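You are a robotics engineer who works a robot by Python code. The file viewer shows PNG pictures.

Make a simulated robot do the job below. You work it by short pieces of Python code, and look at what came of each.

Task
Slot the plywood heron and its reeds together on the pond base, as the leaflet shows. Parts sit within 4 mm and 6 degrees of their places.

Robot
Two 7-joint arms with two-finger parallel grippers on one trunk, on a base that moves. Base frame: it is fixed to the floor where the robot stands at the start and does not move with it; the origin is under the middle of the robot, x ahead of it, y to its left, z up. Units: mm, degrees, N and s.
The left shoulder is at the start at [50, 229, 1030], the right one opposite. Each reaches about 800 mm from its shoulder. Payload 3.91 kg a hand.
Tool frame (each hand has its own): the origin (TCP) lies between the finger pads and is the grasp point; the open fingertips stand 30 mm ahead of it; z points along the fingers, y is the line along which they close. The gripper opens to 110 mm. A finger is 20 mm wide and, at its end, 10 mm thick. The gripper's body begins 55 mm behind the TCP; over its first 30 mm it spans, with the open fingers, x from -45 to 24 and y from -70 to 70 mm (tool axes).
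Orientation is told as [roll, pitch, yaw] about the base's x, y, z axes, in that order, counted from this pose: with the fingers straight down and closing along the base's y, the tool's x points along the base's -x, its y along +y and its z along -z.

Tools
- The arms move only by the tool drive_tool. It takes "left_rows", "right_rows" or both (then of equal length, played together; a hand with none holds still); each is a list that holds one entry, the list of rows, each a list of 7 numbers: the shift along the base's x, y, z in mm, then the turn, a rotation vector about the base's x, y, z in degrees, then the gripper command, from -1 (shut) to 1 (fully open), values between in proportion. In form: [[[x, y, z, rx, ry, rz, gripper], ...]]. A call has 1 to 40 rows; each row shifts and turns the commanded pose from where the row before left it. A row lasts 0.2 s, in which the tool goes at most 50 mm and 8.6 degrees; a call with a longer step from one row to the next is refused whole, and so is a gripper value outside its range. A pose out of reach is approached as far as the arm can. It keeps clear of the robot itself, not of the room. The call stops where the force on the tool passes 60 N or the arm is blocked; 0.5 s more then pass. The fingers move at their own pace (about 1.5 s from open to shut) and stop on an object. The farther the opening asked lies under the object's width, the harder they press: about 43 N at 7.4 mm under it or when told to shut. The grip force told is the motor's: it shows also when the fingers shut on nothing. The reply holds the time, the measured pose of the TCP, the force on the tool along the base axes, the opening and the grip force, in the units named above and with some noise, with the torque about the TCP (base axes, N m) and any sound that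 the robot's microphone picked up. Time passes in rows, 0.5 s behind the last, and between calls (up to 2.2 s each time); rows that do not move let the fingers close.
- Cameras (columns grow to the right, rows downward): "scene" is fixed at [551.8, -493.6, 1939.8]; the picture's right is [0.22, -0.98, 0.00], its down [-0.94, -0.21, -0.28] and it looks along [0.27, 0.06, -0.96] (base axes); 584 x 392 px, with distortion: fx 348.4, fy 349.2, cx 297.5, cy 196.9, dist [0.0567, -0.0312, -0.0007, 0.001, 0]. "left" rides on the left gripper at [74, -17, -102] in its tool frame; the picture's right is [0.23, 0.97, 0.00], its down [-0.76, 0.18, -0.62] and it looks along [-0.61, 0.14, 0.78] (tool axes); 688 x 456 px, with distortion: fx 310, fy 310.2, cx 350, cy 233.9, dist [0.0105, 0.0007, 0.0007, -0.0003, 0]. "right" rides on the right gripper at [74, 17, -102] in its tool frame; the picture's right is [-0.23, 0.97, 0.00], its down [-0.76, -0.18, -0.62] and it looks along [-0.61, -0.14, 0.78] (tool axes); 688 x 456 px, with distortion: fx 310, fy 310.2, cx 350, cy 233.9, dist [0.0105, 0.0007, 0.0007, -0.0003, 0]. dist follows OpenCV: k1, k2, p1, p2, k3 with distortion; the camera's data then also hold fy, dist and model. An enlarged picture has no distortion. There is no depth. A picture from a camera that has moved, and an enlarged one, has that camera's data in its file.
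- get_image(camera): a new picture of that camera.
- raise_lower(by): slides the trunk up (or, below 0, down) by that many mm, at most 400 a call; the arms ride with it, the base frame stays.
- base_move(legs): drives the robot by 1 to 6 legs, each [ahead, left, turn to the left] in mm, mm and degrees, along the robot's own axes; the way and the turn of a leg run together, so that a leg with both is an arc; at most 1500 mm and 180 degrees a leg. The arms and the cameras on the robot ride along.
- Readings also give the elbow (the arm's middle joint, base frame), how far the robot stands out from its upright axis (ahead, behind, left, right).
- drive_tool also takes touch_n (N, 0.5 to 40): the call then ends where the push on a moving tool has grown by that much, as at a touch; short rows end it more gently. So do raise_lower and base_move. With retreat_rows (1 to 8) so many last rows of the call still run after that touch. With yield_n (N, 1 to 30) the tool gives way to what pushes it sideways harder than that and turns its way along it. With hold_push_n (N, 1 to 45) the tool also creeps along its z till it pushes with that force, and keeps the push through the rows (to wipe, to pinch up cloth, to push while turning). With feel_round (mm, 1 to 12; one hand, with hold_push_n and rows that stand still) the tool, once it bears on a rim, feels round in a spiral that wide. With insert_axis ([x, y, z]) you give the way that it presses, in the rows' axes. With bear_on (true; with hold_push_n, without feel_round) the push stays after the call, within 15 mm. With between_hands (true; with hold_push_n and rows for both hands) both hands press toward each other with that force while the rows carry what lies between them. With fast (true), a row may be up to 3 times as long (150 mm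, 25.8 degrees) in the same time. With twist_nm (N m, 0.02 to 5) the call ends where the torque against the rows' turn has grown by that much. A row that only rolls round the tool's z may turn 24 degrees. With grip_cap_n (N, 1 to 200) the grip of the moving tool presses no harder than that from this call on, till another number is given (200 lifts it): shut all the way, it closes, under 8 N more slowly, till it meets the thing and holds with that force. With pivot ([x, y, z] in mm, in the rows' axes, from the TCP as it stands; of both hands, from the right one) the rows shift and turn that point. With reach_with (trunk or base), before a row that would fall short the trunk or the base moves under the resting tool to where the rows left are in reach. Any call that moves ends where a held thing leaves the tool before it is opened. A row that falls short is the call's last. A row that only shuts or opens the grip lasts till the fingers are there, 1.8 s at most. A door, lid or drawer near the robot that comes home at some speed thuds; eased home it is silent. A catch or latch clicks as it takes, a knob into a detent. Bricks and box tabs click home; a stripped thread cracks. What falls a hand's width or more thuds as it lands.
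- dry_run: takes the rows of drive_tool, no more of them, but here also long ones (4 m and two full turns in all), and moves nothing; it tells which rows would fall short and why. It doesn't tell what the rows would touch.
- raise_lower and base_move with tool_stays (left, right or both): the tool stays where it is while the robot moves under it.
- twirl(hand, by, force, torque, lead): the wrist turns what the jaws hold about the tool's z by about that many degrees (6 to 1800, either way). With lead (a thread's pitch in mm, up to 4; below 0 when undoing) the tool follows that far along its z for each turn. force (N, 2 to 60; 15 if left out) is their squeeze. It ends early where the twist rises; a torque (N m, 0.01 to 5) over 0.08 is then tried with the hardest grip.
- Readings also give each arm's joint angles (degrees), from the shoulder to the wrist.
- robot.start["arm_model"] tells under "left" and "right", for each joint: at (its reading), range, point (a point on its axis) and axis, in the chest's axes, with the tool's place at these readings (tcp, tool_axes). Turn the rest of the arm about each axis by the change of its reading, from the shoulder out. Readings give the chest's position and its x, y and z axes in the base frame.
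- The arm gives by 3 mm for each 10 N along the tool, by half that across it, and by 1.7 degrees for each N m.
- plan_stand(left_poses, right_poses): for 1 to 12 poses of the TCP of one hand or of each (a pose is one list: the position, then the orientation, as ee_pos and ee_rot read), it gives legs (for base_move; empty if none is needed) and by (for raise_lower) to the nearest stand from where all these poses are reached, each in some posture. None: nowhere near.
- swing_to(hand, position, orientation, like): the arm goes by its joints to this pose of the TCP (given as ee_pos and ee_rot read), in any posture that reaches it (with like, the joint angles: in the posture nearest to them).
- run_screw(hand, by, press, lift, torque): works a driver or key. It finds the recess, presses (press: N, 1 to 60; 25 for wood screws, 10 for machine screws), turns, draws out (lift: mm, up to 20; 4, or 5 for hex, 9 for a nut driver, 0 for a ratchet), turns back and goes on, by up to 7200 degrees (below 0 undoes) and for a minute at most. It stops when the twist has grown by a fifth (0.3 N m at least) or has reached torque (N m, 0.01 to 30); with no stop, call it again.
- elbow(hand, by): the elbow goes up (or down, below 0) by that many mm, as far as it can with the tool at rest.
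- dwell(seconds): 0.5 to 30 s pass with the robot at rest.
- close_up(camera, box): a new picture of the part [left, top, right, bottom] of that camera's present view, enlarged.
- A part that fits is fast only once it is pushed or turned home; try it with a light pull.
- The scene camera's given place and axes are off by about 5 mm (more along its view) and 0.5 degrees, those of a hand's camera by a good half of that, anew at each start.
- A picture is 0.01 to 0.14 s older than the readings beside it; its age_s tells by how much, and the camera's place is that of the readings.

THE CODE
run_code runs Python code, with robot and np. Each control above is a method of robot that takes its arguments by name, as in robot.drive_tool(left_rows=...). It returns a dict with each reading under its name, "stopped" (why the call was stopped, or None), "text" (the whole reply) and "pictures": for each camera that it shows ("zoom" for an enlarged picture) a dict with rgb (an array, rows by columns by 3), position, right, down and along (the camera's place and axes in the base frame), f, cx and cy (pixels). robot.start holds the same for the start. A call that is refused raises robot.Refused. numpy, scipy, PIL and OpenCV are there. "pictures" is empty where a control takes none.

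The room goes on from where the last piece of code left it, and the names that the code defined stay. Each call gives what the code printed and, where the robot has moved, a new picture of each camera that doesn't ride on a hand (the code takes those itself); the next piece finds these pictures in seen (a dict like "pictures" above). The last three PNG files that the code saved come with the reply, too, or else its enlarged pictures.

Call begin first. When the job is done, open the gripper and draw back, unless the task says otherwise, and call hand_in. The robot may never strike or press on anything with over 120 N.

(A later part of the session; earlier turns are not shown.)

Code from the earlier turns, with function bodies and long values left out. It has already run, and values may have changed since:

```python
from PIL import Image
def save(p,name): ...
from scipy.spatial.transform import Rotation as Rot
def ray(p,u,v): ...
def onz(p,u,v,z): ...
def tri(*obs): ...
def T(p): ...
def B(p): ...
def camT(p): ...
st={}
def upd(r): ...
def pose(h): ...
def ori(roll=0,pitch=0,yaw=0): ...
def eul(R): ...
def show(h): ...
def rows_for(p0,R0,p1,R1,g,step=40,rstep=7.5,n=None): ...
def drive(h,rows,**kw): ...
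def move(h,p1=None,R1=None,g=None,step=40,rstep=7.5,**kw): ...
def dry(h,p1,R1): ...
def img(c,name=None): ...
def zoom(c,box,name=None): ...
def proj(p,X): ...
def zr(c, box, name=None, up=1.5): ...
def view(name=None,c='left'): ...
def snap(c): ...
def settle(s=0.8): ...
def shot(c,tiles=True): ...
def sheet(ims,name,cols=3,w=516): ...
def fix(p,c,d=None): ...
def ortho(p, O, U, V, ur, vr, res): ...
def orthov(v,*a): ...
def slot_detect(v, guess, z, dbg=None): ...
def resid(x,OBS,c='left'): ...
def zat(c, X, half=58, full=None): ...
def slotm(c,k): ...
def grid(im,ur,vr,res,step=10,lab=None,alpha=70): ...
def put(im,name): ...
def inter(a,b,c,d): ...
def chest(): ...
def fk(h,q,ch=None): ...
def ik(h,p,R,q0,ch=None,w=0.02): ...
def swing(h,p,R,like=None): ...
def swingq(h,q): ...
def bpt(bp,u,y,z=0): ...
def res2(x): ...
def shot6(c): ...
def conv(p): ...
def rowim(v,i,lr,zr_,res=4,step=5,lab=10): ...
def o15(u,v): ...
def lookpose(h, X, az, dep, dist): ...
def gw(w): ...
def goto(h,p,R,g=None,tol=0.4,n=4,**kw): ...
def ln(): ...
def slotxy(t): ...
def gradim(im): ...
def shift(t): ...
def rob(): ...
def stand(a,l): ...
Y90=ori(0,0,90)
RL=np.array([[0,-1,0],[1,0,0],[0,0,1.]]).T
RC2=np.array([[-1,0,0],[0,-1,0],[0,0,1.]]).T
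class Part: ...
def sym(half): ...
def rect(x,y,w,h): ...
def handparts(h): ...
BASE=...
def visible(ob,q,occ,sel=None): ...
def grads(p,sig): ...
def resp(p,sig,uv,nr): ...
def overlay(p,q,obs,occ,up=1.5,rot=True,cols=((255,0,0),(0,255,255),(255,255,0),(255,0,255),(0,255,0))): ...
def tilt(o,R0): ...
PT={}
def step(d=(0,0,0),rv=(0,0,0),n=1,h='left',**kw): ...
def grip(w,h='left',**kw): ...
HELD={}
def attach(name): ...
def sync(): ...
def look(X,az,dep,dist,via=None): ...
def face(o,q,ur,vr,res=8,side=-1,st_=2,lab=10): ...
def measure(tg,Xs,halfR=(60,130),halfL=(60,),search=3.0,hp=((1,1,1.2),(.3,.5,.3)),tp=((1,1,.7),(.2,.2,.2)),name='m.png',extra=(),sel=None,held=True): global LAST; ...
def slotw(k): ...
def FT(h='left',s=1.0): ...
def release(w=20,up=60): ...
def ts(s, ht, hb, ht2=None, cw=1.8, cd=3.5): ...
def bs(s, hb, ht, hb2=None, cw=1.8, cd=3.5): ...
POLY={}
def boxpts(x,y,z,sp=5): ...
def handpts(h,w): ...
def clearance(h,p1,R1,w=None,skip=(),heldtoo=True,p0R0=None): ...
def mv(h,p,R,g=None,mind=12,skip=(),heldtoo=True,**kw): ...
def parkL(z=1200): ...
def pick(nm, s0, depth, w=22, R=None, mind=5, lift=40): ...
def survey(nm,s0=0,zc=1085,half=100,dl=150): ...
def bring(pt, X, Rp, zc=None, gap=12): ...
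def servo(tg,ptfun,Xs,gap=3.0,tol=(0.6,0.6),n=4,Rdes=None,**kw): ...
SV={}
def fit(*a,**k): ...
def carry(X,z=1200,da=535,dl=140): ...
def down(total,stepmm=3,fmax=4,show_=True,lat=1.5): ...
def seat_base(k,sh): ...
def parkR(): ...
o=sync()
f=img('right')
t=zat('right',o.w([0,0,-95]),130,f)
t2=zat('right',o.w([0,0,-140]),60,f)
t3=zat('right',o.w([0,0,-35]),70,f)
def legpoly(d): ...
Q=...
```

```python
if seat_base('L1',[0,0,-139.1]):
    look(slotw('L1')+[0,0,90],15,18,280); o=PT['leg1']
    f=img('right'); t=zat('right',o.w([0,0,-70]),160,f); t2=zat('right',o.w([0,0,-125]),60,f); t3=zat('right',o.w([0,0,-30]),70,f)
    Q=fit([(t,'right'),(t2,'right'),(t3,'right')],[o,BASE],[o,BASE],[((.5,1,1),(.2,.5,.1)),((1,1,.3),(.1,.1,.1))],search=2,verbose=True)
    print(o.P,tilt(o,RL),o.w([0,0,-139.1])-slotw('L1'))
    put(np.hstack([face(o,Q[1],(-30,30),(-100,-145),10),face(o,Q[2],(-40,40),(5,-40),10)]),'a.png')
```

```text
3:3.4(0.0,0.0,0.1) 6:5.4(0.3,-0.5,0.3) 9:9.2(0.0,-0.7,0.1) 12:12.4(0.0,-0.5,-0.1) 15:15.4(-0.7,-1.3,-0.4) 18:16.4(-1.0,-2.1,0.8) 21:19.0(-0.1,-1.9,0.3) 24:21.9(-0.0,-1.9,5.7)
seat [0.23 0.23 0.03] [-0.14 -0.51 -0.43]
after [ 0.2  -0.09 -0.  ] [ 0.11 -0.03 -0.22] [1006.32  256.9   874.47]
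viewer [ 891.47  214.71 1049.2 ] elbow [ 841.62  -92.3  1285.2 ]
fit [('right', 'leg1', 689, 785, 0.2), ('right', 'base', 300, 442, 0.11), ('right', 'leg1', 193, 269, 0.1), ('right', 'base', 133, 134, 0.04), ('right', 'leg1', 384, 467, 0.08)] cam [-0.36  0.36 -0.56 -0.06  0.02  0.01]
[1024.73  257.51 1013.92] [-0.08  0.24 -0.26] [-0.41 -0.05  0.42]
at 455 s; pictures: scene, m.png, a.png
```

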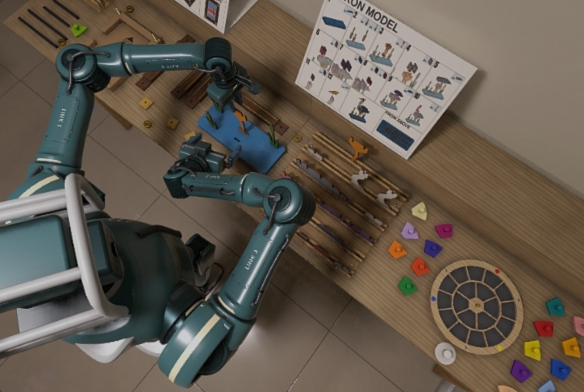

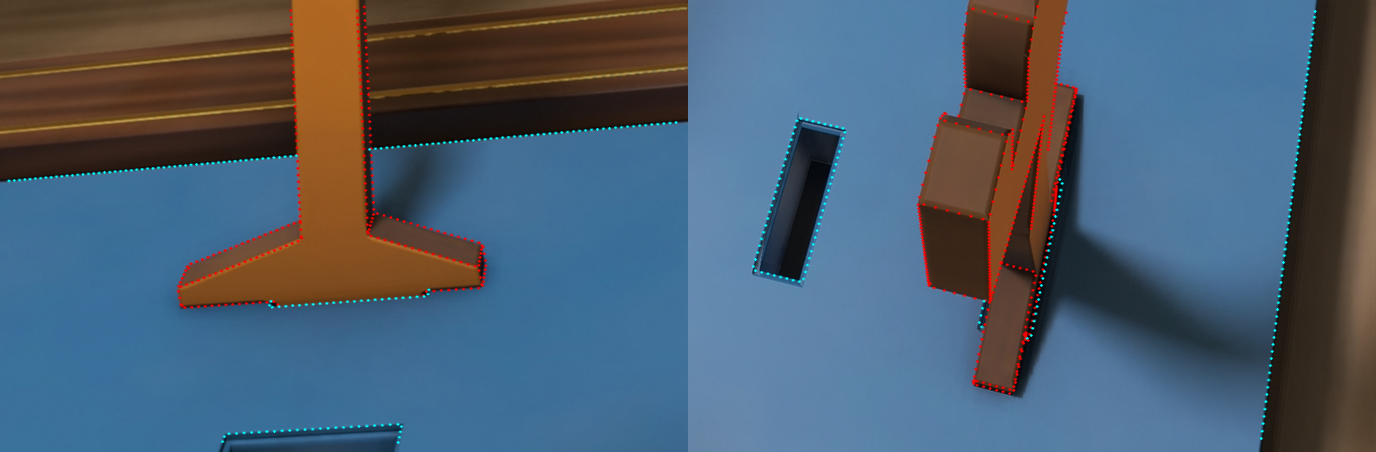

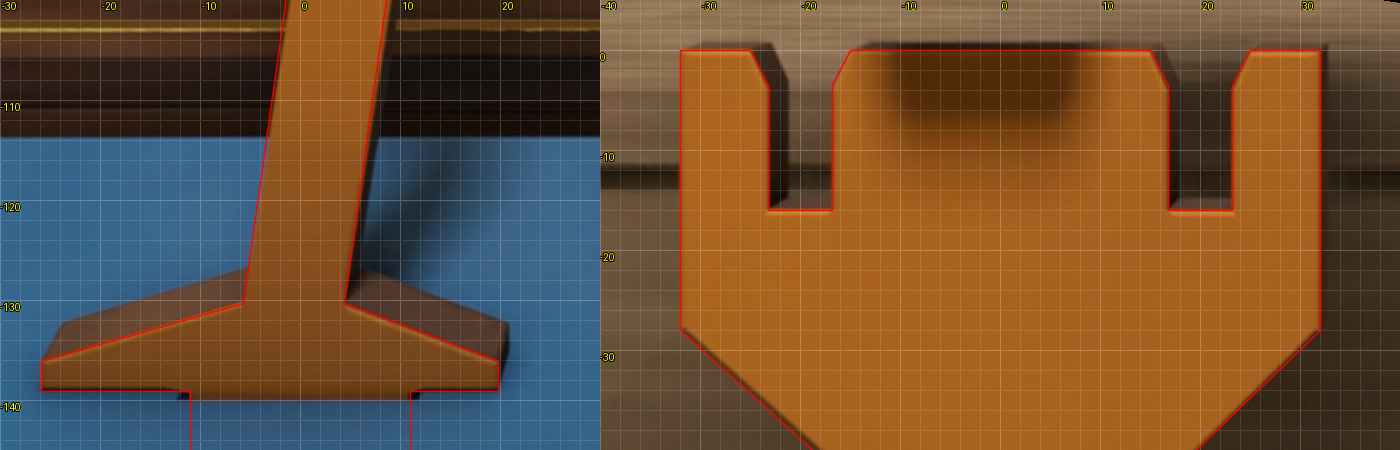

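```python
POLY['leg']=legpoly(-0.7); PT['leg1'].shape(POLY['leg']); PT['leg2'].shape(POLY['leg'])
parkR(); parkL(); survey('leg2')
assert pick('leg2',0,35)
carry(slotw('L2'),da=515,dl=160); bring([0,0,-157.1],slotw('L2'),RL,gap=10)
look(slotw('L2')+[0,0,50],18,18,275)
print(servo([BASE],lambda o:(o.w([0,0,-157.1]),slotw('L2')),[slotw('L2')+[0,0,8],slotw('L2')+[0,0,70]],Rdes=lambda:RL,tol=(0.5,0.7),search=4))
```

```text
stand [ 567.8  -238.33    0.46] None
leg2 [1164.73  -92.14 1013.72] [-0.24 -0.06  0.01]
at [0.5  2.39 1.38]
gripped 5.0 (array([-0.28, -0.06,  0.24]), array([ 0.06,  0.03, -0.02]))
lifted 5.0 (array([ 0.12,  0.09, -0.15]), array([0.  , 0.02, 0.02]))
stand [468.51  92.78   0.46] None
viewer [ 862.85  208.17 1008.1 ] elbow [ 829.3   -98.07 1244.8 ]
off [-0.08  0.36  7.97] turn needed [-0.39  0.07 -0.38]
off [ 0.53 -0.44  3.32] turn needed [-0.42  0.17 -0.39]
off [-0.05  0.38  3.37] turn needed [-0.42  0.22 -0.47]
True
at 497 s; pictures: scene, p.png, m.png
```

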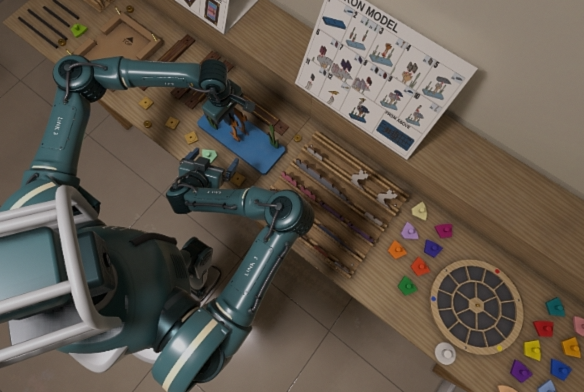

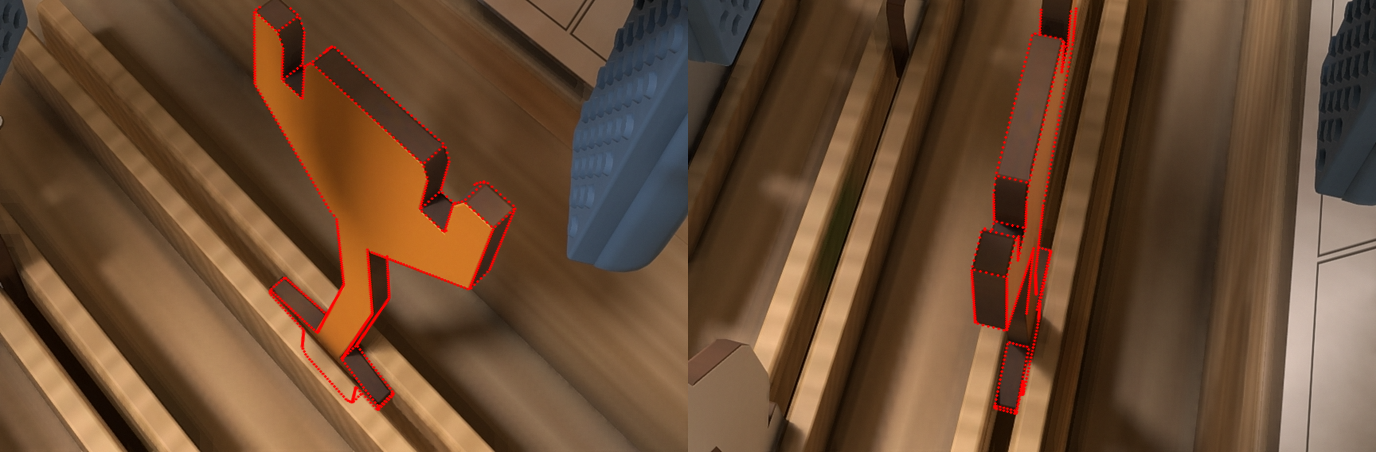

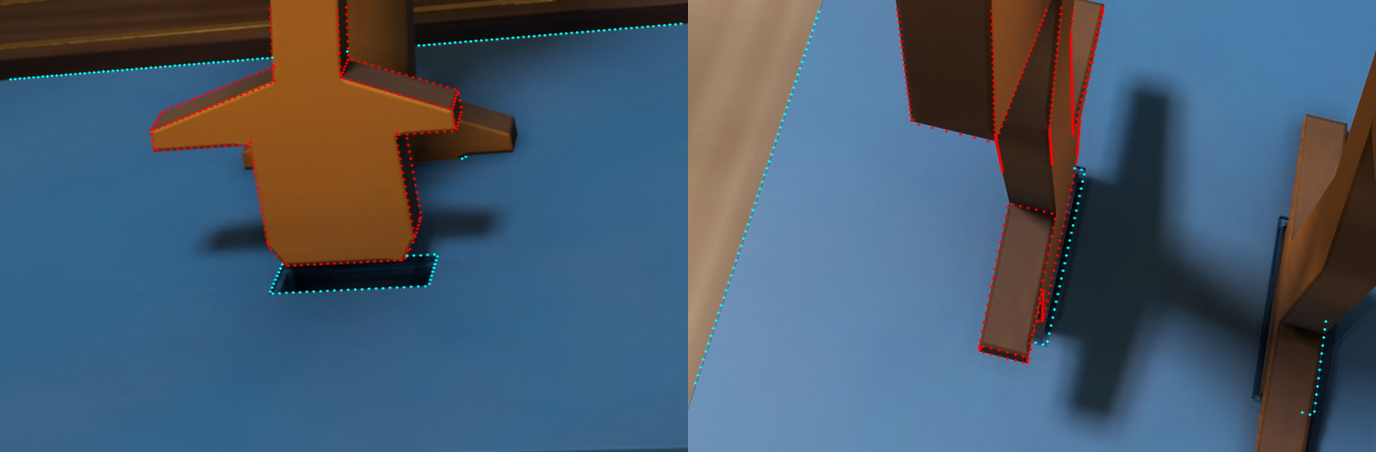

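```python
if seat_base('L2',[0,0,-139.1]):
    PT['leg1'].P=slotw('L1')+[0,0,139.1]; PT['leg1'].R=RL.copy()
    mv('left',[1007,257,1100],Y90,g=gw(80)); c=BASE.w([0,0,0])+[0,0,125]
    look(c,30,20,270)
    measure([PT['leg1'],PT['leg2']],[c,c-[0,0,50]],halfR=(75,150),halfL=(100,),held=False,tp=((1.5,1.5,1),(.5,.5,.5)))
    for k in('leg1','leg2'): print(k,PT[k].P-BASE.P,tilt(PT[k],RL))
    parkR(); parkL(); survey('hip1')
```

```text
3:1.4(0.3,-0.3,-0.7) 6:4.7(-0.3,0.1,-0.1) 9:8.3(-0.1,0.0,-0.2) 12:11.2(-0.3,-0.2,-0.5) 15:14.1(0.2,0.0,-0.0) 18:18.6(-0.1,0.0,-0.0) 21:21.2(-0.2,0.1,-0.3) 24:21.6(-0.2,0.8,3.8) 25:21.7(-0.2,0.6,6.1)
seat [0.21 0.18 0.04] [ 0.27 -0.08  0.39]
after [-0.11  0.3   0.08] [0.05 0.01 0.22] [1007.65  256.9   874.49]
viewer [ 900.65  187.54 1081.5 ] elbow [ 819.23 -178.51 1298.4 ]
leg1 [ 18.33   0.29 139.32] [-0.16 -0.08 -0.29]
leg2 [-17.88   0.22 139.36] [-0.15 -0.09  0.13]
stand [ 570.09 -127.31    0.86] None
hip1 [1104.21   17.89  906.93] [ 0.15 -0.1   0.04]
at 532 s; pictures: scene, m.png, p.png
```

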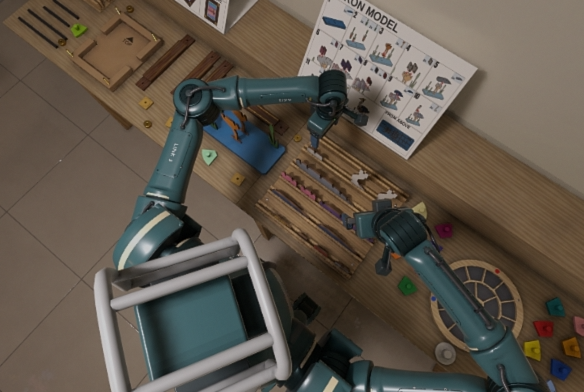

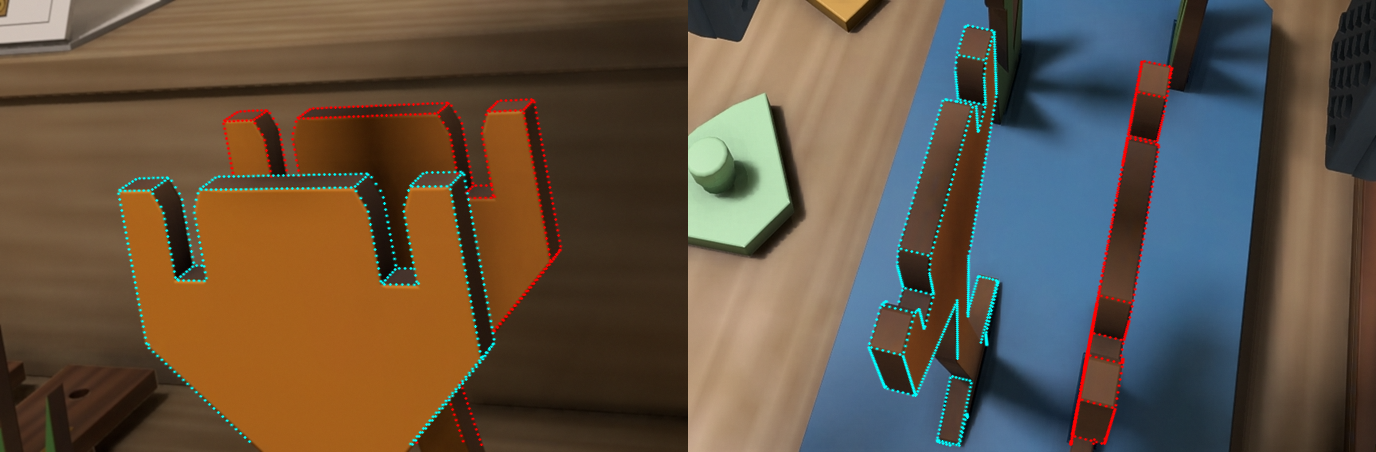

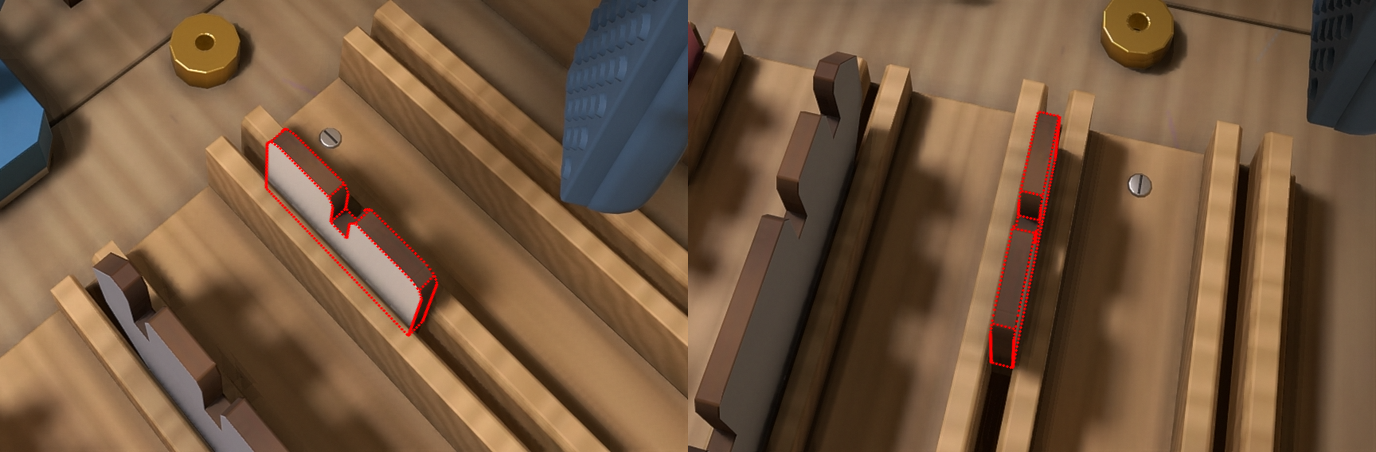

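```python
def mid(*X): return np.mean(X,0)
assert pick('hip1',0,20)
X=mid(PT['leg1'].w([-20,0,0]),PT['leg2'].w([-20,0,0]))
carry(X,da=520,dl=170); bring([0,0,-51],X,RC2,gap=20); show('left')
look(X+[0,0,25],70,15,280)
def faceheld(name='a.png',ur=(-40,40),vr=(5,-60),res=10,hmin=None,half=70,search=4):
    o=sync(); f=img('right'); c=o.w([(ur[0]+ur[1])/2,0,(vr[0]+vr[1])/2]); t=zat('right',c,half,f); tl=zat('left',c,110)
    side=-1 if (t['position']-o.P)@o.R[:,1]<0 else 1
    sel=None if hmin is None else (lambda X:X[:,2]>o.P[2]+hmin)
    Q=fit([(t,'right'),(tl,'left')],[o],[o]+handparts('left'),[((1,1,1.5),(.4,.4,.3))],search=search,sel=sel,verbose=True); attach(o.name); print(HELD['p'])
    put(face(o,Q[0],ur,vr,res,side),name); return o,Q
o,Q=faceheld(hmin=-34)
```

```text
at [ 0.53 -0.66 -0.93]
gripped 5.3 (array([-1.52,  0.15, -0.1 ]), array([0.02, 0.08, 0.  ]))
lifted 5.3 (array([-0.07,  0.08, -0.19]), array([-0.02,  0.  , -0.01]))
stand [492.14 106.92  -0.74] None
left pos [1005.24  277.62 1094.1 ] rot [ 0.2  -0.1  -0.04] F [-0.29  0.86  0.4 ] w 5.3 gf 42.9 q [103.1, 35.5, -95.4, 86.3, -79.8, 93.0, -128.9] stop None
viewer [ 965.49  140.7  1115.8 ] elbow [ 803.38 -284.61 1231.5 ]
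fit [('right', 'hip1', 144, 154, 0.08), ('left', 'hip1', 101, 103, 0.03)] cam [ 0.59  0.2  -0.17 -0.01  0.04  0.01 -0.63  0.38  0.05 -0.05 -0.07 -0.02]
[-0.25 -0.93 10.67]
at 558 s; pictures: scene, a.png
```

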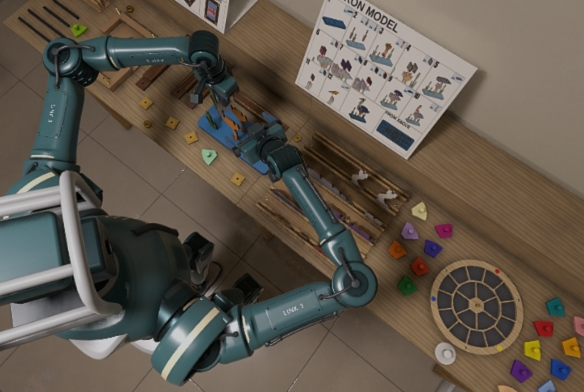

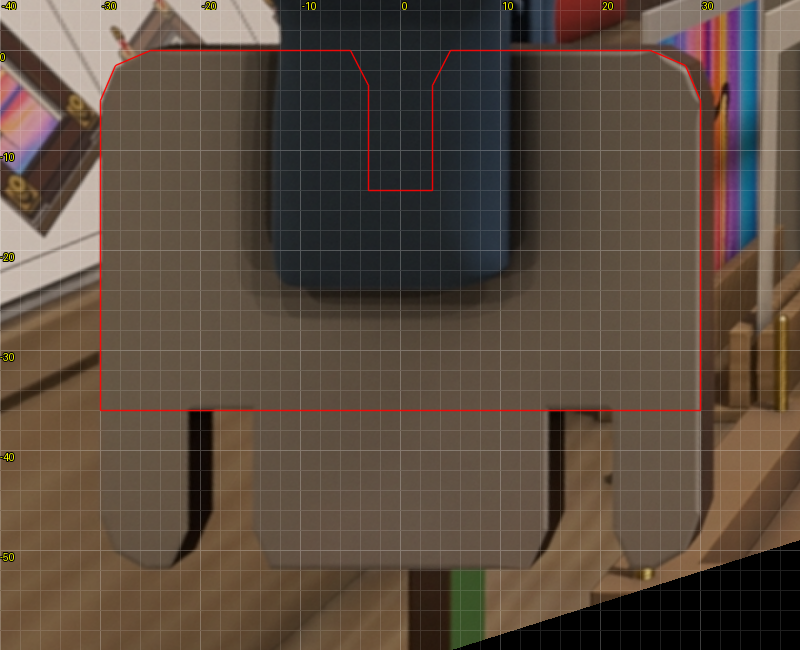

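```python
POLY['hip']=[(-30,-5),(-28.5,-1.5),(-25,0)]+ts(0,0,-14)+[(25,0),(28.5,-1.5),(30,-5),(30,-47),(28.5,-50.5),(25,-52)]+bs(18,-52,-36)+bs(-18,-52,-36)+[(-25,-52),(-28.5,-50.5),(-30,-47)]
for k in('hip1','hip2'): PT[k].shape(POLY['hip'])
PT['hip2'].P[2]=907
def yawR(a,b,R0):
    # R0 turned about z so that its long axis lies along a-b
    d=(a-b)[:2]; s_=R0[:2,0]; d=d*np.sign(d@s_); return Rot.from_euler('z',np.arctan2(s_[0]*d[1]-s_[1]*d[0],s_@d)).as_matrix()@R0
LEGS=[PT['leg1'],PT['leg2']]; TP=((1,1,.7),(.3,.3,.4))
def hipjob(u):
    ends=lambda:[l.w([u,0,0]) for l in LEGS]
    return dict(tg=LEGS,ptfun=lambda o:(o.w([0,0,-52]),mid(*ends())),Xs=[mid(*ends())+[0,0,5],mid(*ends())-[0,0,25]],Rdes=lambda:yawR(*ends(),RC2),halfR=(75,140),halfL=(110,),tp=TP)
J=hipjob(-20); bring([0,0,-52],X,RC2,gap=7)
print(servo(**J)); print([l.w([-20,0,0]) for l in LEGS])
```

```text
off [0.49 1.39 9.13] turn needed [-0.07 -0.09  0.31]
off [-0.21  0.65  2.99] turn needed [-0.17 -0.09  0.43]
off [ 0.42 -0.27  4.02] turn needed [-0.22 -0.11  0.53]
True
[array([1025.7 ,  276.96, 1013.63]), array([ 989.36,  276.77, 1013.82])]
at 563 s; pictures: scene, m.png
```

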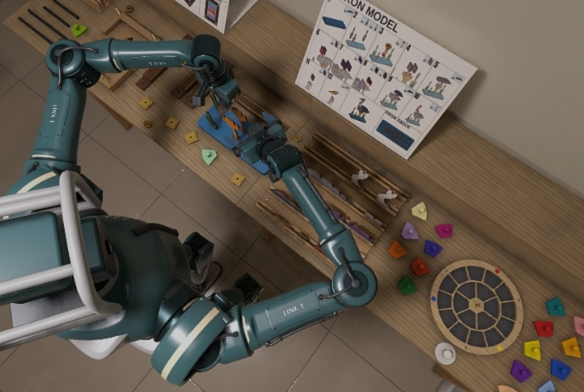

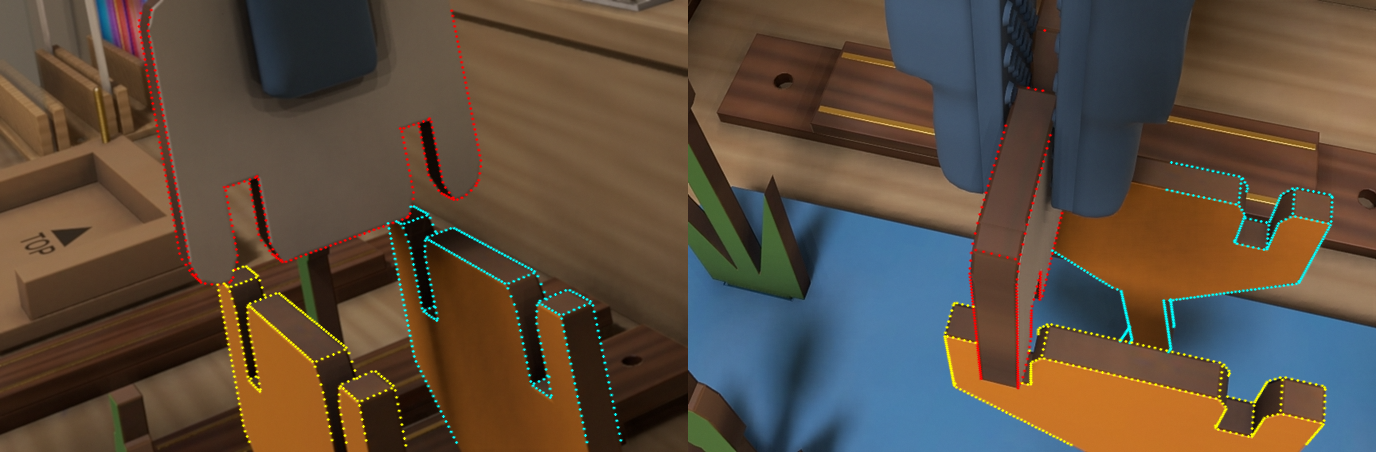

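```python
def seat(J,travel,w=18,up=60,fmax=4,extra=3.5):
    down(SV['e'][2]+travel+extra,3,fmax)
    kw={k:v for k,v in J.items() if k not in('ptfun','Rdes','tg','Xs')}
    Xs=[x-[0,0,travel*0.3] for x in J['Xs']]
    o=measure(J['tg'],Xs,**kw); attach(o.name); a,b=J['ptfun'](o); e=a-b+[0,0,travel]; print('seat',e,tilt(o,J['Rdes']()))
    if e[2]<0.8:
        release(w,up); kw['tp']=((1,1,.7),(.5,.5,.5)); measure([o]+J['tg'],Xs,held=False,**kw); a,b=J['ptfun'](o)
        print('after',a-b+[0,0,travel],tilt(o,J['Rdes']()),'place',(o.P-BASE.P)); return True
    return False
print(seat(J,32))
```

```text
STOPPED stopped in row 3 (left hand): the force on the tool changed by as much as was asked; the commanded pose now lies on the row's line, as far along as the tool got
3:2.2(0.1,0.1,0.0) 6:6.5(-0.1,-0.1,0.1) 9:10.5(-0.3,-0.1,0.1) 12:11.5(-0.3,0.0,-0.0) 15:15.8(0.0,0.3,0.1) 18:18.9(-0.1,0.2,-0.1) 21:21.0(0.4,0.2,-0.0) 24:23.4(-0.4,-0.1,0.4) 27:27.7(0.0,-0.2,-0.2) 30:29.9(-0.1,-0.2,-0.3) 33:33.5(0.1,0.3,0.2) 36:37.0(-0.1,-0.3,0.1) 39:37.0(0.0,-0.1,0.6)
seat [-0.11  0.15  0.03] [ 0.2   0.14 -0.41]
after [0.05 0.06 0.11] [ 0.05 -0.01 -0.26] place [  0.09  20.53 159.15]
True
at 589 s; pictures: scene, m.png
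```

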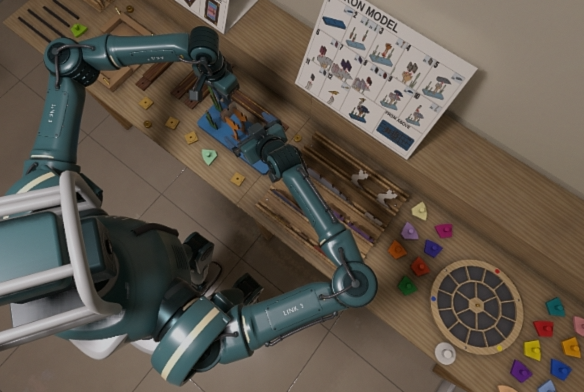

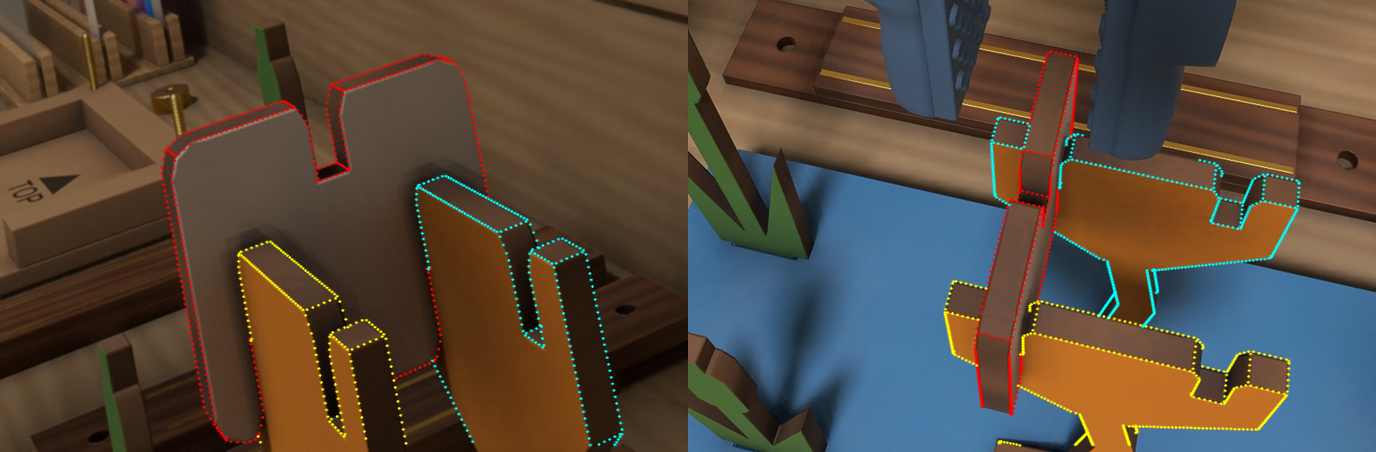

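```python
Y0=ori(0,0,0)
parkR(); parkL(); survey('hip2')
o=PT['neck2']; t=zat('left',o.w([0,0,-40]),110); Q=fit([(t,'left')],[o],[o],[((1.5,1.5,1),(1,.5,.3))],search=3,sel=lambda X:X[:,2]>890,verbose=True); print(o.P,tilt(o,RL))
put(overlay(t,Q[0],[o],[o],1),'a.png')
o=PT['hip2']; Ry=Rot.from_euler('y',-3,degrees=True).as_matrix(); bot=o.w([0,0,-52]); o.R=Ry@RL; o.P=bot+o.R@[0,0,52]
Rg=Ry@Y90; g=o.w([0,0,-18])-Rg[:,2]*30
print(g,clearance('left',g,Rg,22,skip=('hip2',),p0R0=(g+[0,0,150],Rg)))
```

```text
stand [ 510.42 -397.74   -0.94] None
hip2 [1044.71 -255.78  907.34] [ 0.1   0.1  -0.04]
fit [('left', 'neck2', 375, 487, 0.07)] cam [ 0.01  0.13 -0.07 -0.01 -0.    0.  ]
[1105.13 -251.35 1005.63] [ 0.09 -0.05  0.04]
[1041.27 -255.69  919.25] (8.9, 'neck2')
at 607 s; pictures: scene, p.png, a.png
```

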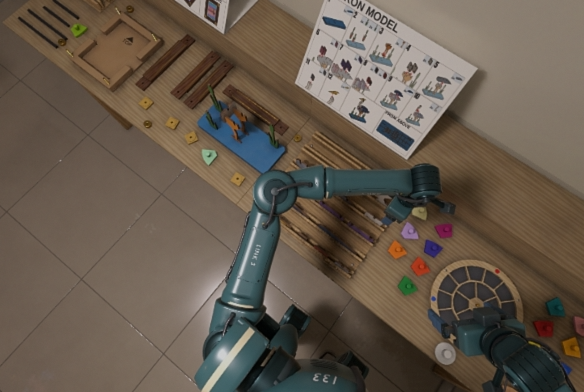

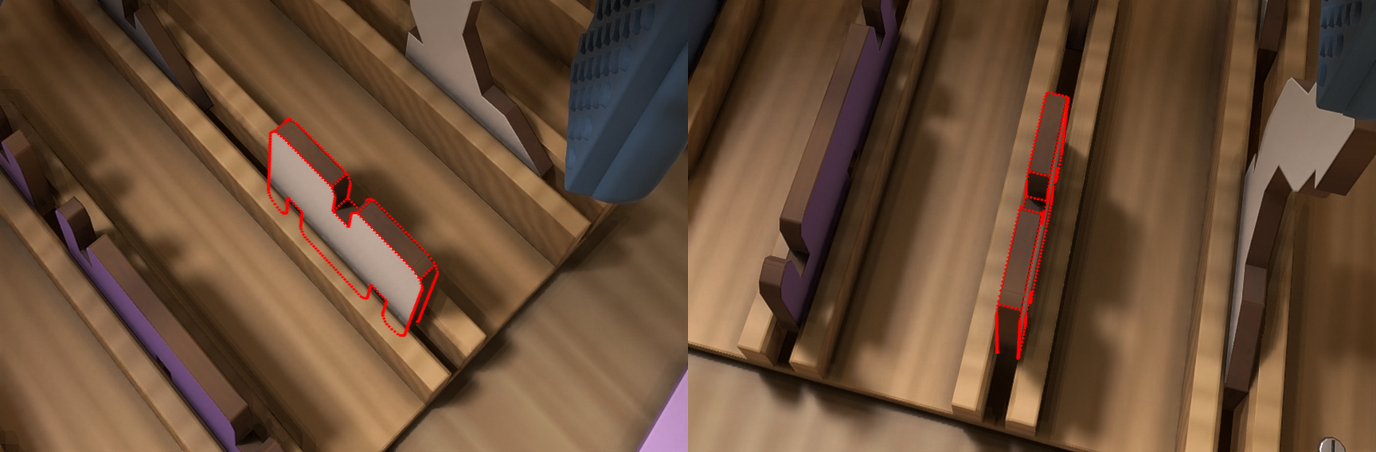

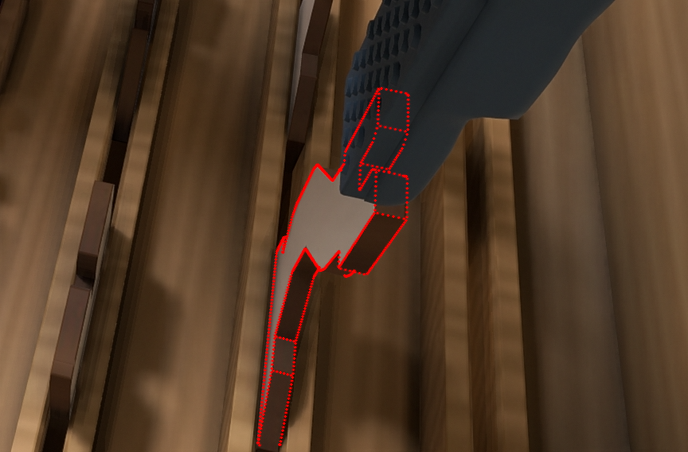

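```python
grip(22); mv('left',[g[0],g[1],1060],Rg); mv('left',g+[0,0,50],Rg,skip=('hip2',),mind=8); settle(); print(pose('left')[0]-g,eul(pose('left')[1]))
r=mv('left',g,Rg,skip=('hip2',),mind=5,step=5,touch_n=2.5); print(pose('left')[0]-g,FT())
tl=zat('left',o.w([0,0,-10]),200); put(tl['rgb'][::-1,::-1],'a.png')
if not r['stopped']:
    grip(None); print('gripped',st['left_grip_width'],FT()); attach('hip2'); HELD['p'][1]=0
    r=step((0,0,48),n=16,touch_n=6); print('lifted',st['left_grip_width'],FT(),pose('left')[0]-g)
```

```text
[ 3.24 -1.61 50.25] [-3.2  -0.2  89.96]
[-1.35  2.31  0.35] (array([0.15, 0.  , 0.24]), array([0.01, 0.07, 0.  ]))
gripped 5.3 (array([ 3.97, -0.42,  0.1 ]), array([ 0.01,  0.  , -0.02]))
STOPPED stopped in row 3 (left hand): the force on the tool changed by as much as was asked; the commanded pose now lies on the row's line, as far along as the tool got
lifted 5.3 (array([ 1.98, -1.77,  0.16]), array([-0.08,  0.02,  0.  ])) [-0.17  1.21  0.45]
at 619 s; pictures: scene, a.png
```

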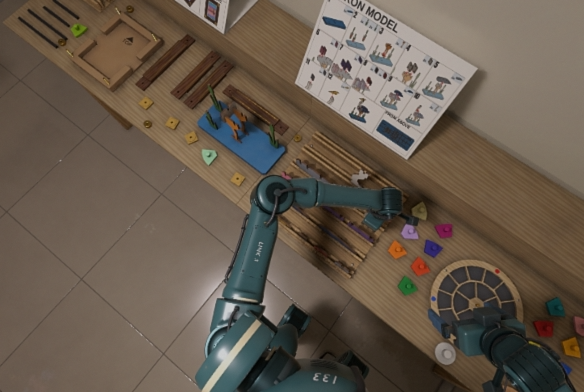

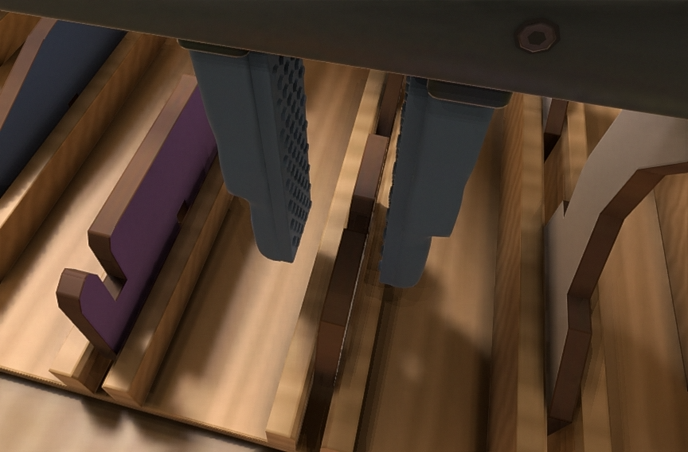

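```python
step((1.0,0,0),(0,0.7,0),n=2); print(FT(),pose('left')[0]-g,eul(pose('left')[1]))
for i in range(6):
    r=step((0,0,3),n=3,touch_n=8); F,M=FT(s=0.6); print(pose('left')[0]-g,F,M)
    if r['stopped']: break
tl=zat('left',o.w([0,0,-10]),200); put(tl['rgb'][::-1,::-1],'a.png')
```

```text
(array([ 1.01, -0.32,  0.03]), array([ 0.03, -0.03, -0.05])) [1.43 2.51 1.25] [-2.4   0.   89.96]
[2.1  0.83 4.15] [-0.22  0.31 -0.58] [ 0.02 -0.   -0.01]
[1.6  0.49 7.95] [-0.49  0.23  0.47] [-0.    0.08  0.02]
[ 0.14  1.24 10.35] [-0.42 -0.16 -0.27] [0. 0. 0.]
[ 0.77  1.31 12.65] [-0.21  0.01  0.11] [-0.03 -0.    0.03]
[ 1.76  1.33 15.35] [ 0.13 -0.16  0.07] [ 0.04 -0.03 -0.03]
[ 1.48  0.98 17.55] [-0.16  0.02  0.05] [-0.01 -0.04 -0.01]
at 630 s; pictures: scene, a.png
```

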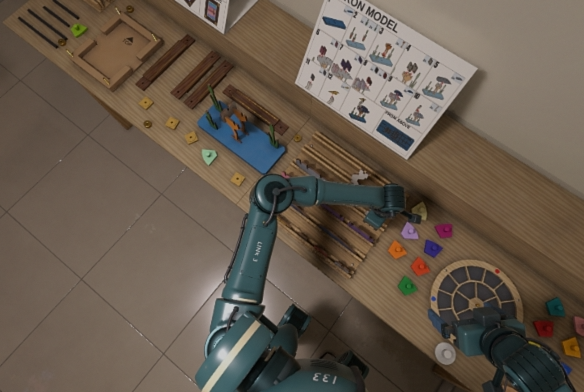

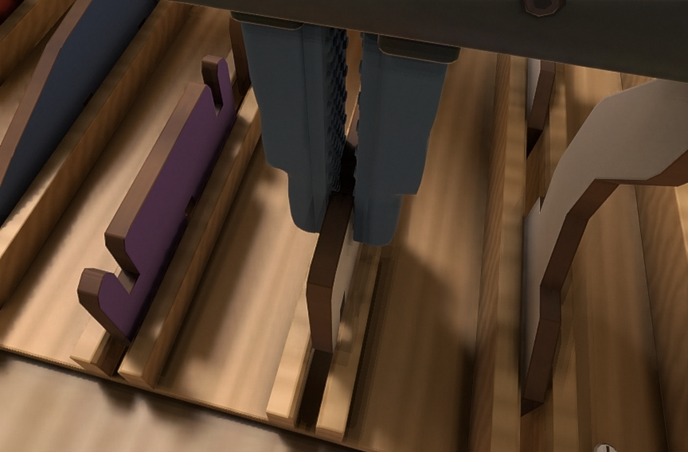

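```python
step((-2,0,12),n=4,touch_n=6); step((-6,0,40),n=6,touch_n=6)
HELD['R']=Y90.T@RL; HELD['p'][1]=0
X=mid(PT['leg1'].w([20,0,0]),PT['leg2'].w([20,0,0]))
carry(X,da=520,dl=170); bring([0,0,-52],X,RC2,gap=10)
look(X+[0,0,25],70,15,280)
J=hipjob(20); print(servo(search=4,**J)); print([l.w([20,0,0]) for l in LEGS])
```

```text
stand [485.1   62.01   0.06] None
viewer [ 964.71   99.16 1116.6 ] elbow [ 800.4  -329.94 1223.5 ]
off [ 1.51 -0.76 11.99] turn needed [0.26 0.23 0.01]
off [-1.85  1.13  2.47] turn needed [ 0.3   0.31 -0.12]
off [-0.49 -0.41  2.5 ] turn needed [ 0.28  0.25 -0.06]
True
[array([1026.19,  237.67, 1014.04]), array([ 990.33,  237.64, 1013.93])]
at 652 s; pictures: scene, m.png
```

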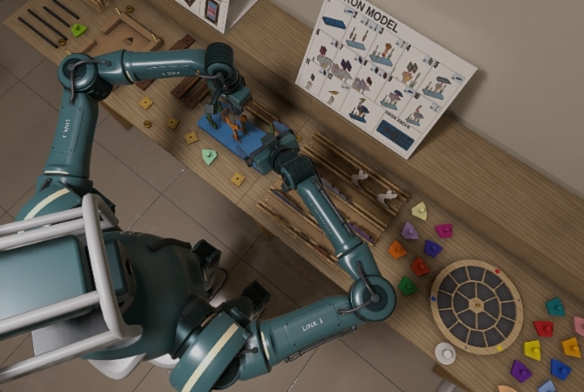

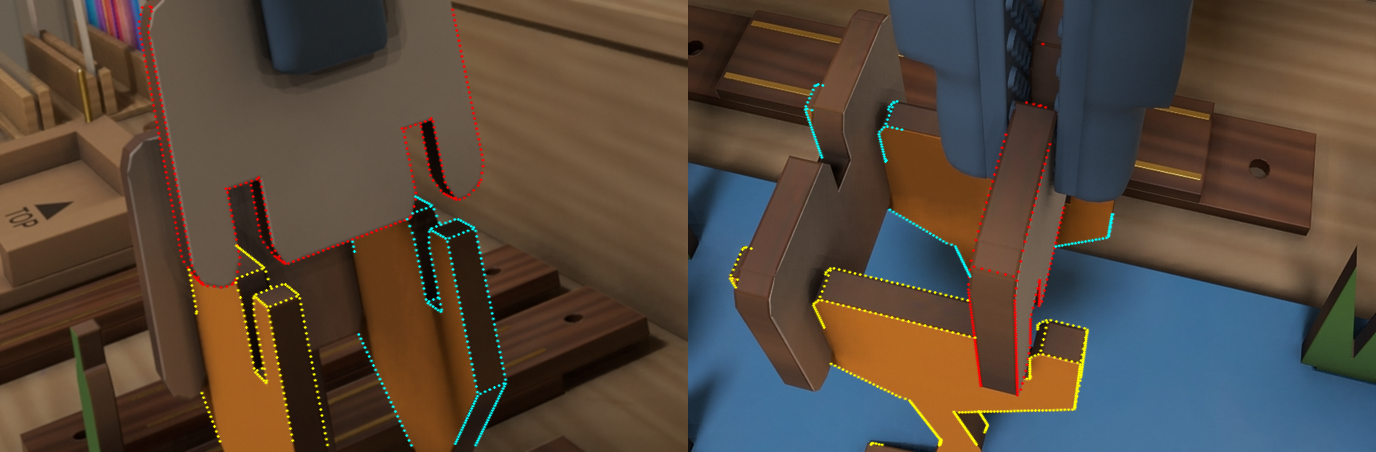

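```python
if seat(J,32):
    parkR(); parkL(); survey('body',half=150)
```

```text
3:2.6(-0.0,-0.3,-0.2) 6:5.1(-0.1,0.1,-0.4) 9:10.3(0.1,-0.3,-0.3) 12:12.4(0.0,-0.2,-0.1) 15:15.6(-0.0,0.5,0.1) 18:17.8(0.3,0.3,-0.0) 21:19.3(0.3,0.0,-0.3) 24:22.7(-0.3,-0.0,0.1) 27:24.9(-0.6,-0.0,-0.3) 30:30.0(0.4,0.3,-0.2) 33:32.0(-0.1,-0.1,0.3) 36:34.1(0.0,0.2,1.8) 38:35.1(-0.0,-0.0,6.1)
seat [-0.02 -0.41  0.04] [-0.32 -0.24 -0.4 ]
after [ 0.03 -0.13 -0.02] [ 0.04 -0.15 -0.01] place [ -0.27 -19.7  159.33]
stand [ 517.73 -203.02    0.16] None
body [1045.5   -50.52  922.59] [0.09 0.12 0.01]
at 692 s; pictures: scene, m.png, p.png
```

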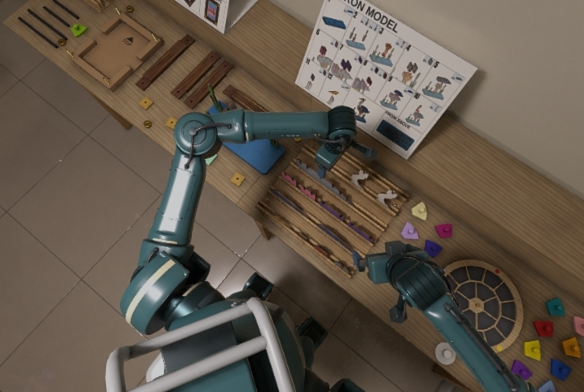

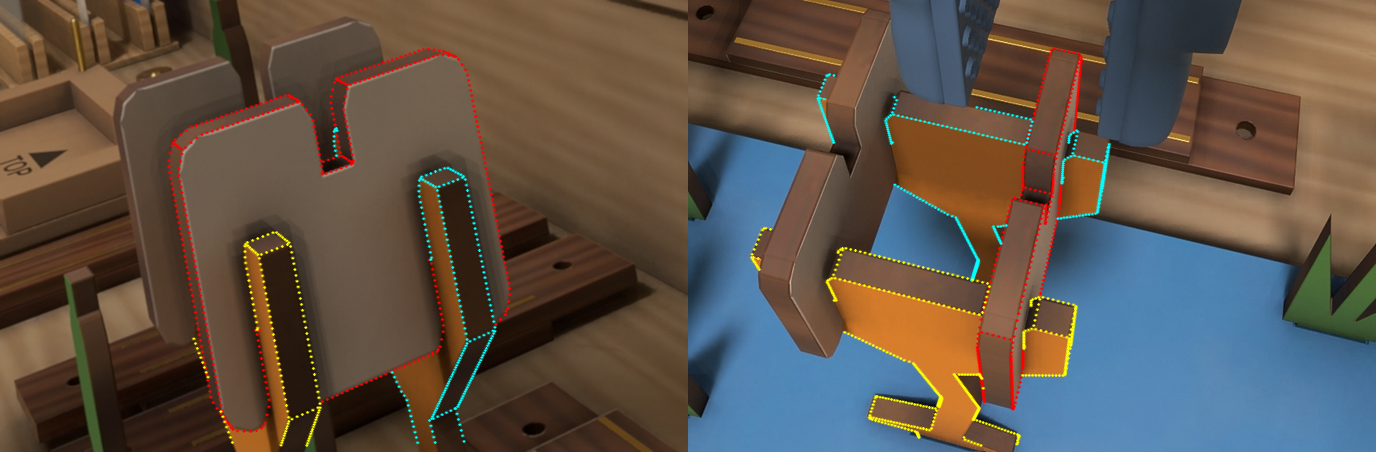

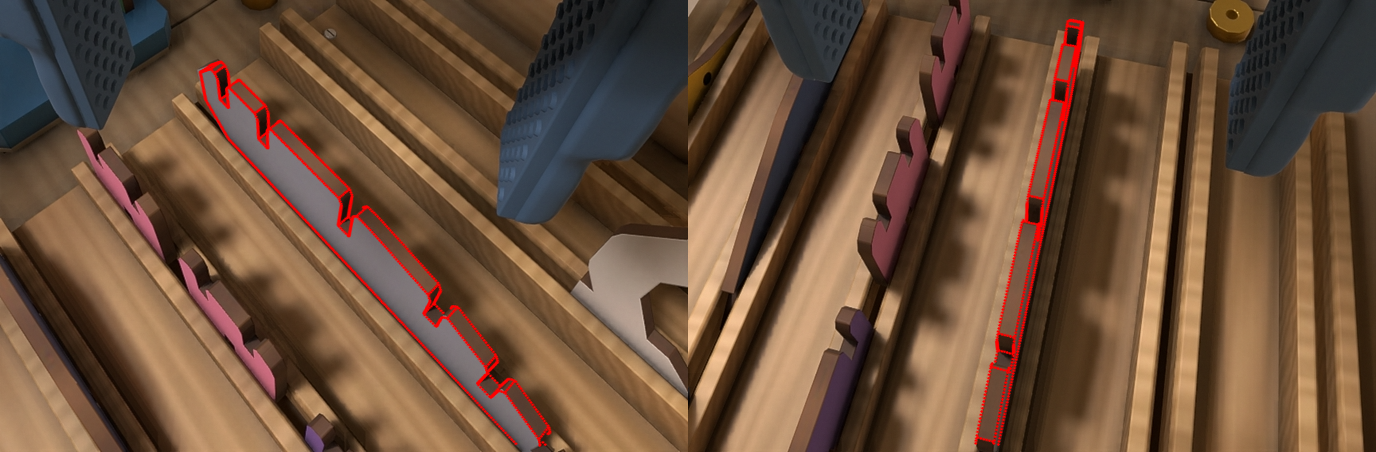

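```python
assert pick('body',0,32)
HIPS=[PT['hip1'],PT['hip2']]; X=mid(*[h.P for h in HIPS])
carry(X,da=530,dl=160); bring([0,0,-68],X,RL,gap=15)
look(X+[0,0,35],15,12,290)
o=sync(); f=img('right'); ts_=[zat('right',o.w([s_,0,-35]),80,f) for s_ in(-55,20,100)]; tl=zat('left',o.w([60,0,-20]),170)
Q=fit([(t,'right') for t in ts_]+[(tl,'left')],[o],[o]+handparts('left'),[((1,1,1.5),(.4,.4,.3))],search=4,sel=lambda X:X[:,2]>o.P[2]-50,verbose=True); attach(o.name); print(HELD['p'],tilt(o,RL))
put(np.vstack([np.hstack([face(o,Q[0],(-105,-30),(5,-75),6),face(o,Q[1],(-30,55),(5,-75),6),face(o,Q[2],(55,150),(5,-75),6)])]),'a.png')
```

```text
at [ 0.63 -2.88  0.31]
gripped 5.3 (array([-1.06, -0.31,  0.01]), array([-0.01,  0.11, -0.05]))
lifted 5.3 (array([ 0.29,  0.04, -0.63]), array([0.02, 0.01, 0.  ]))
STOPPED stopped in row 5 (left hand): the held thing left the tool; the commanded pose is now the measured one
stand [476.33  97.54  -0.04] None
viewer [ 859.81  209.95 1137.4 ] elbow [ 792.38 -105.51 1354.7 ]
fit [('right', 'body', 64, 342, 0.23), ('right', 'body', 69, 343, 0.06), ('right', 'body', 69, 345, 0.05), ('left', 'body', 58, 185, 0.1)] cam [-0.17  1.37  0.41 -0.07 -0.01  0.01 -1.24 -0.48 -0.7   0.09 -0.15 -0.02]
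[-2.36 -1.51 -3.28] [-0.27 -0.41  0.26]
at 716 s; pictures: scene, a.png
```

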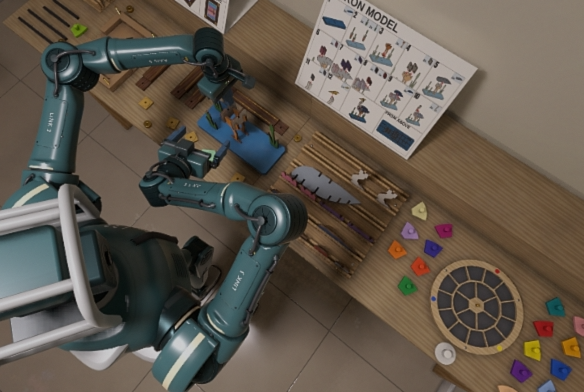

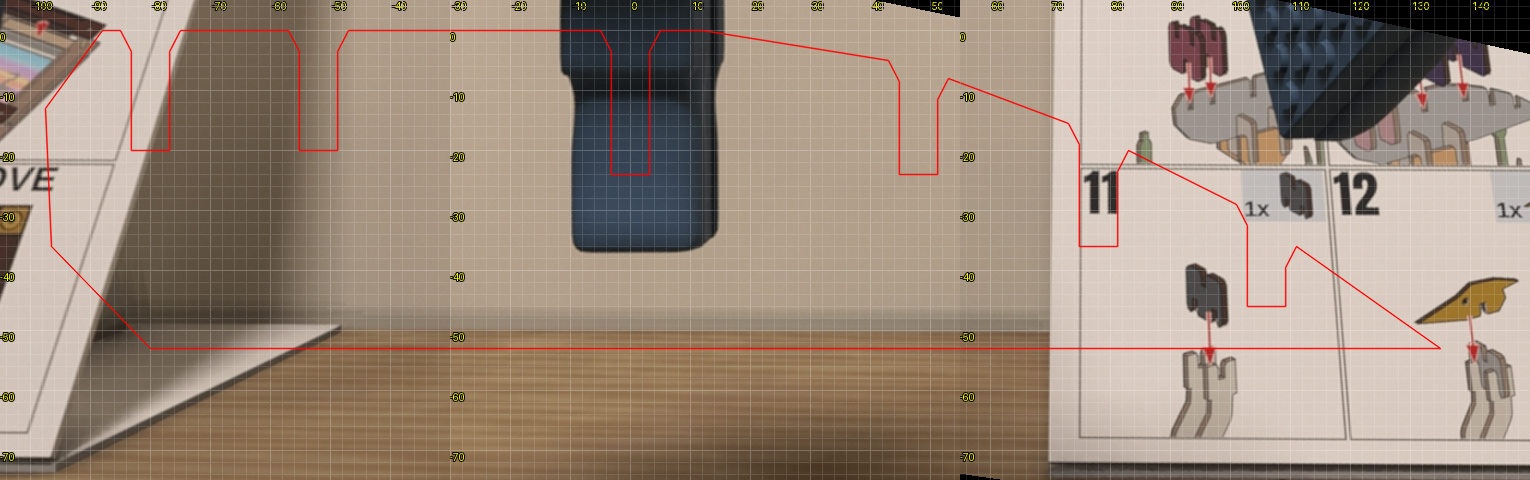

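```python
_mv=mv
def mv(h,p,R,g=None,**kw):
    r=_mv(h,p,R,g,**kw)
    if r['stopped'] and ('touch_n' not in kw or 'left the tool' in r['stopped']): raise RuntimeError(r['stopped'])
    return r
show('left'); HELD.clear()
PT['body'].P=np.array([1045,-50,890.]); PT['body'].R=np.array([[0,-1,0],[0,0,1],[-1,0,0.]]).T
r=robot.close_up(camera='scene',box=[262,135,402,235]); Zs=camT(r['pictures']['zoom']); Image.fromarray(Zs['rgb']).resize((1168,782),Image.LANCZOS).save('z.png')
```

```text
left pos [1007.15  253.46 1114.9 ] rot [-0.6   0.5  90.46] F [ 0.46  0.44 -0.3 ] w 0.0 gf 33.4 q [108.8, 30.4, -100.3, 79.3, -74.1, 91.8, -41.7] stop None
at 716 s; pictures: z.png
```

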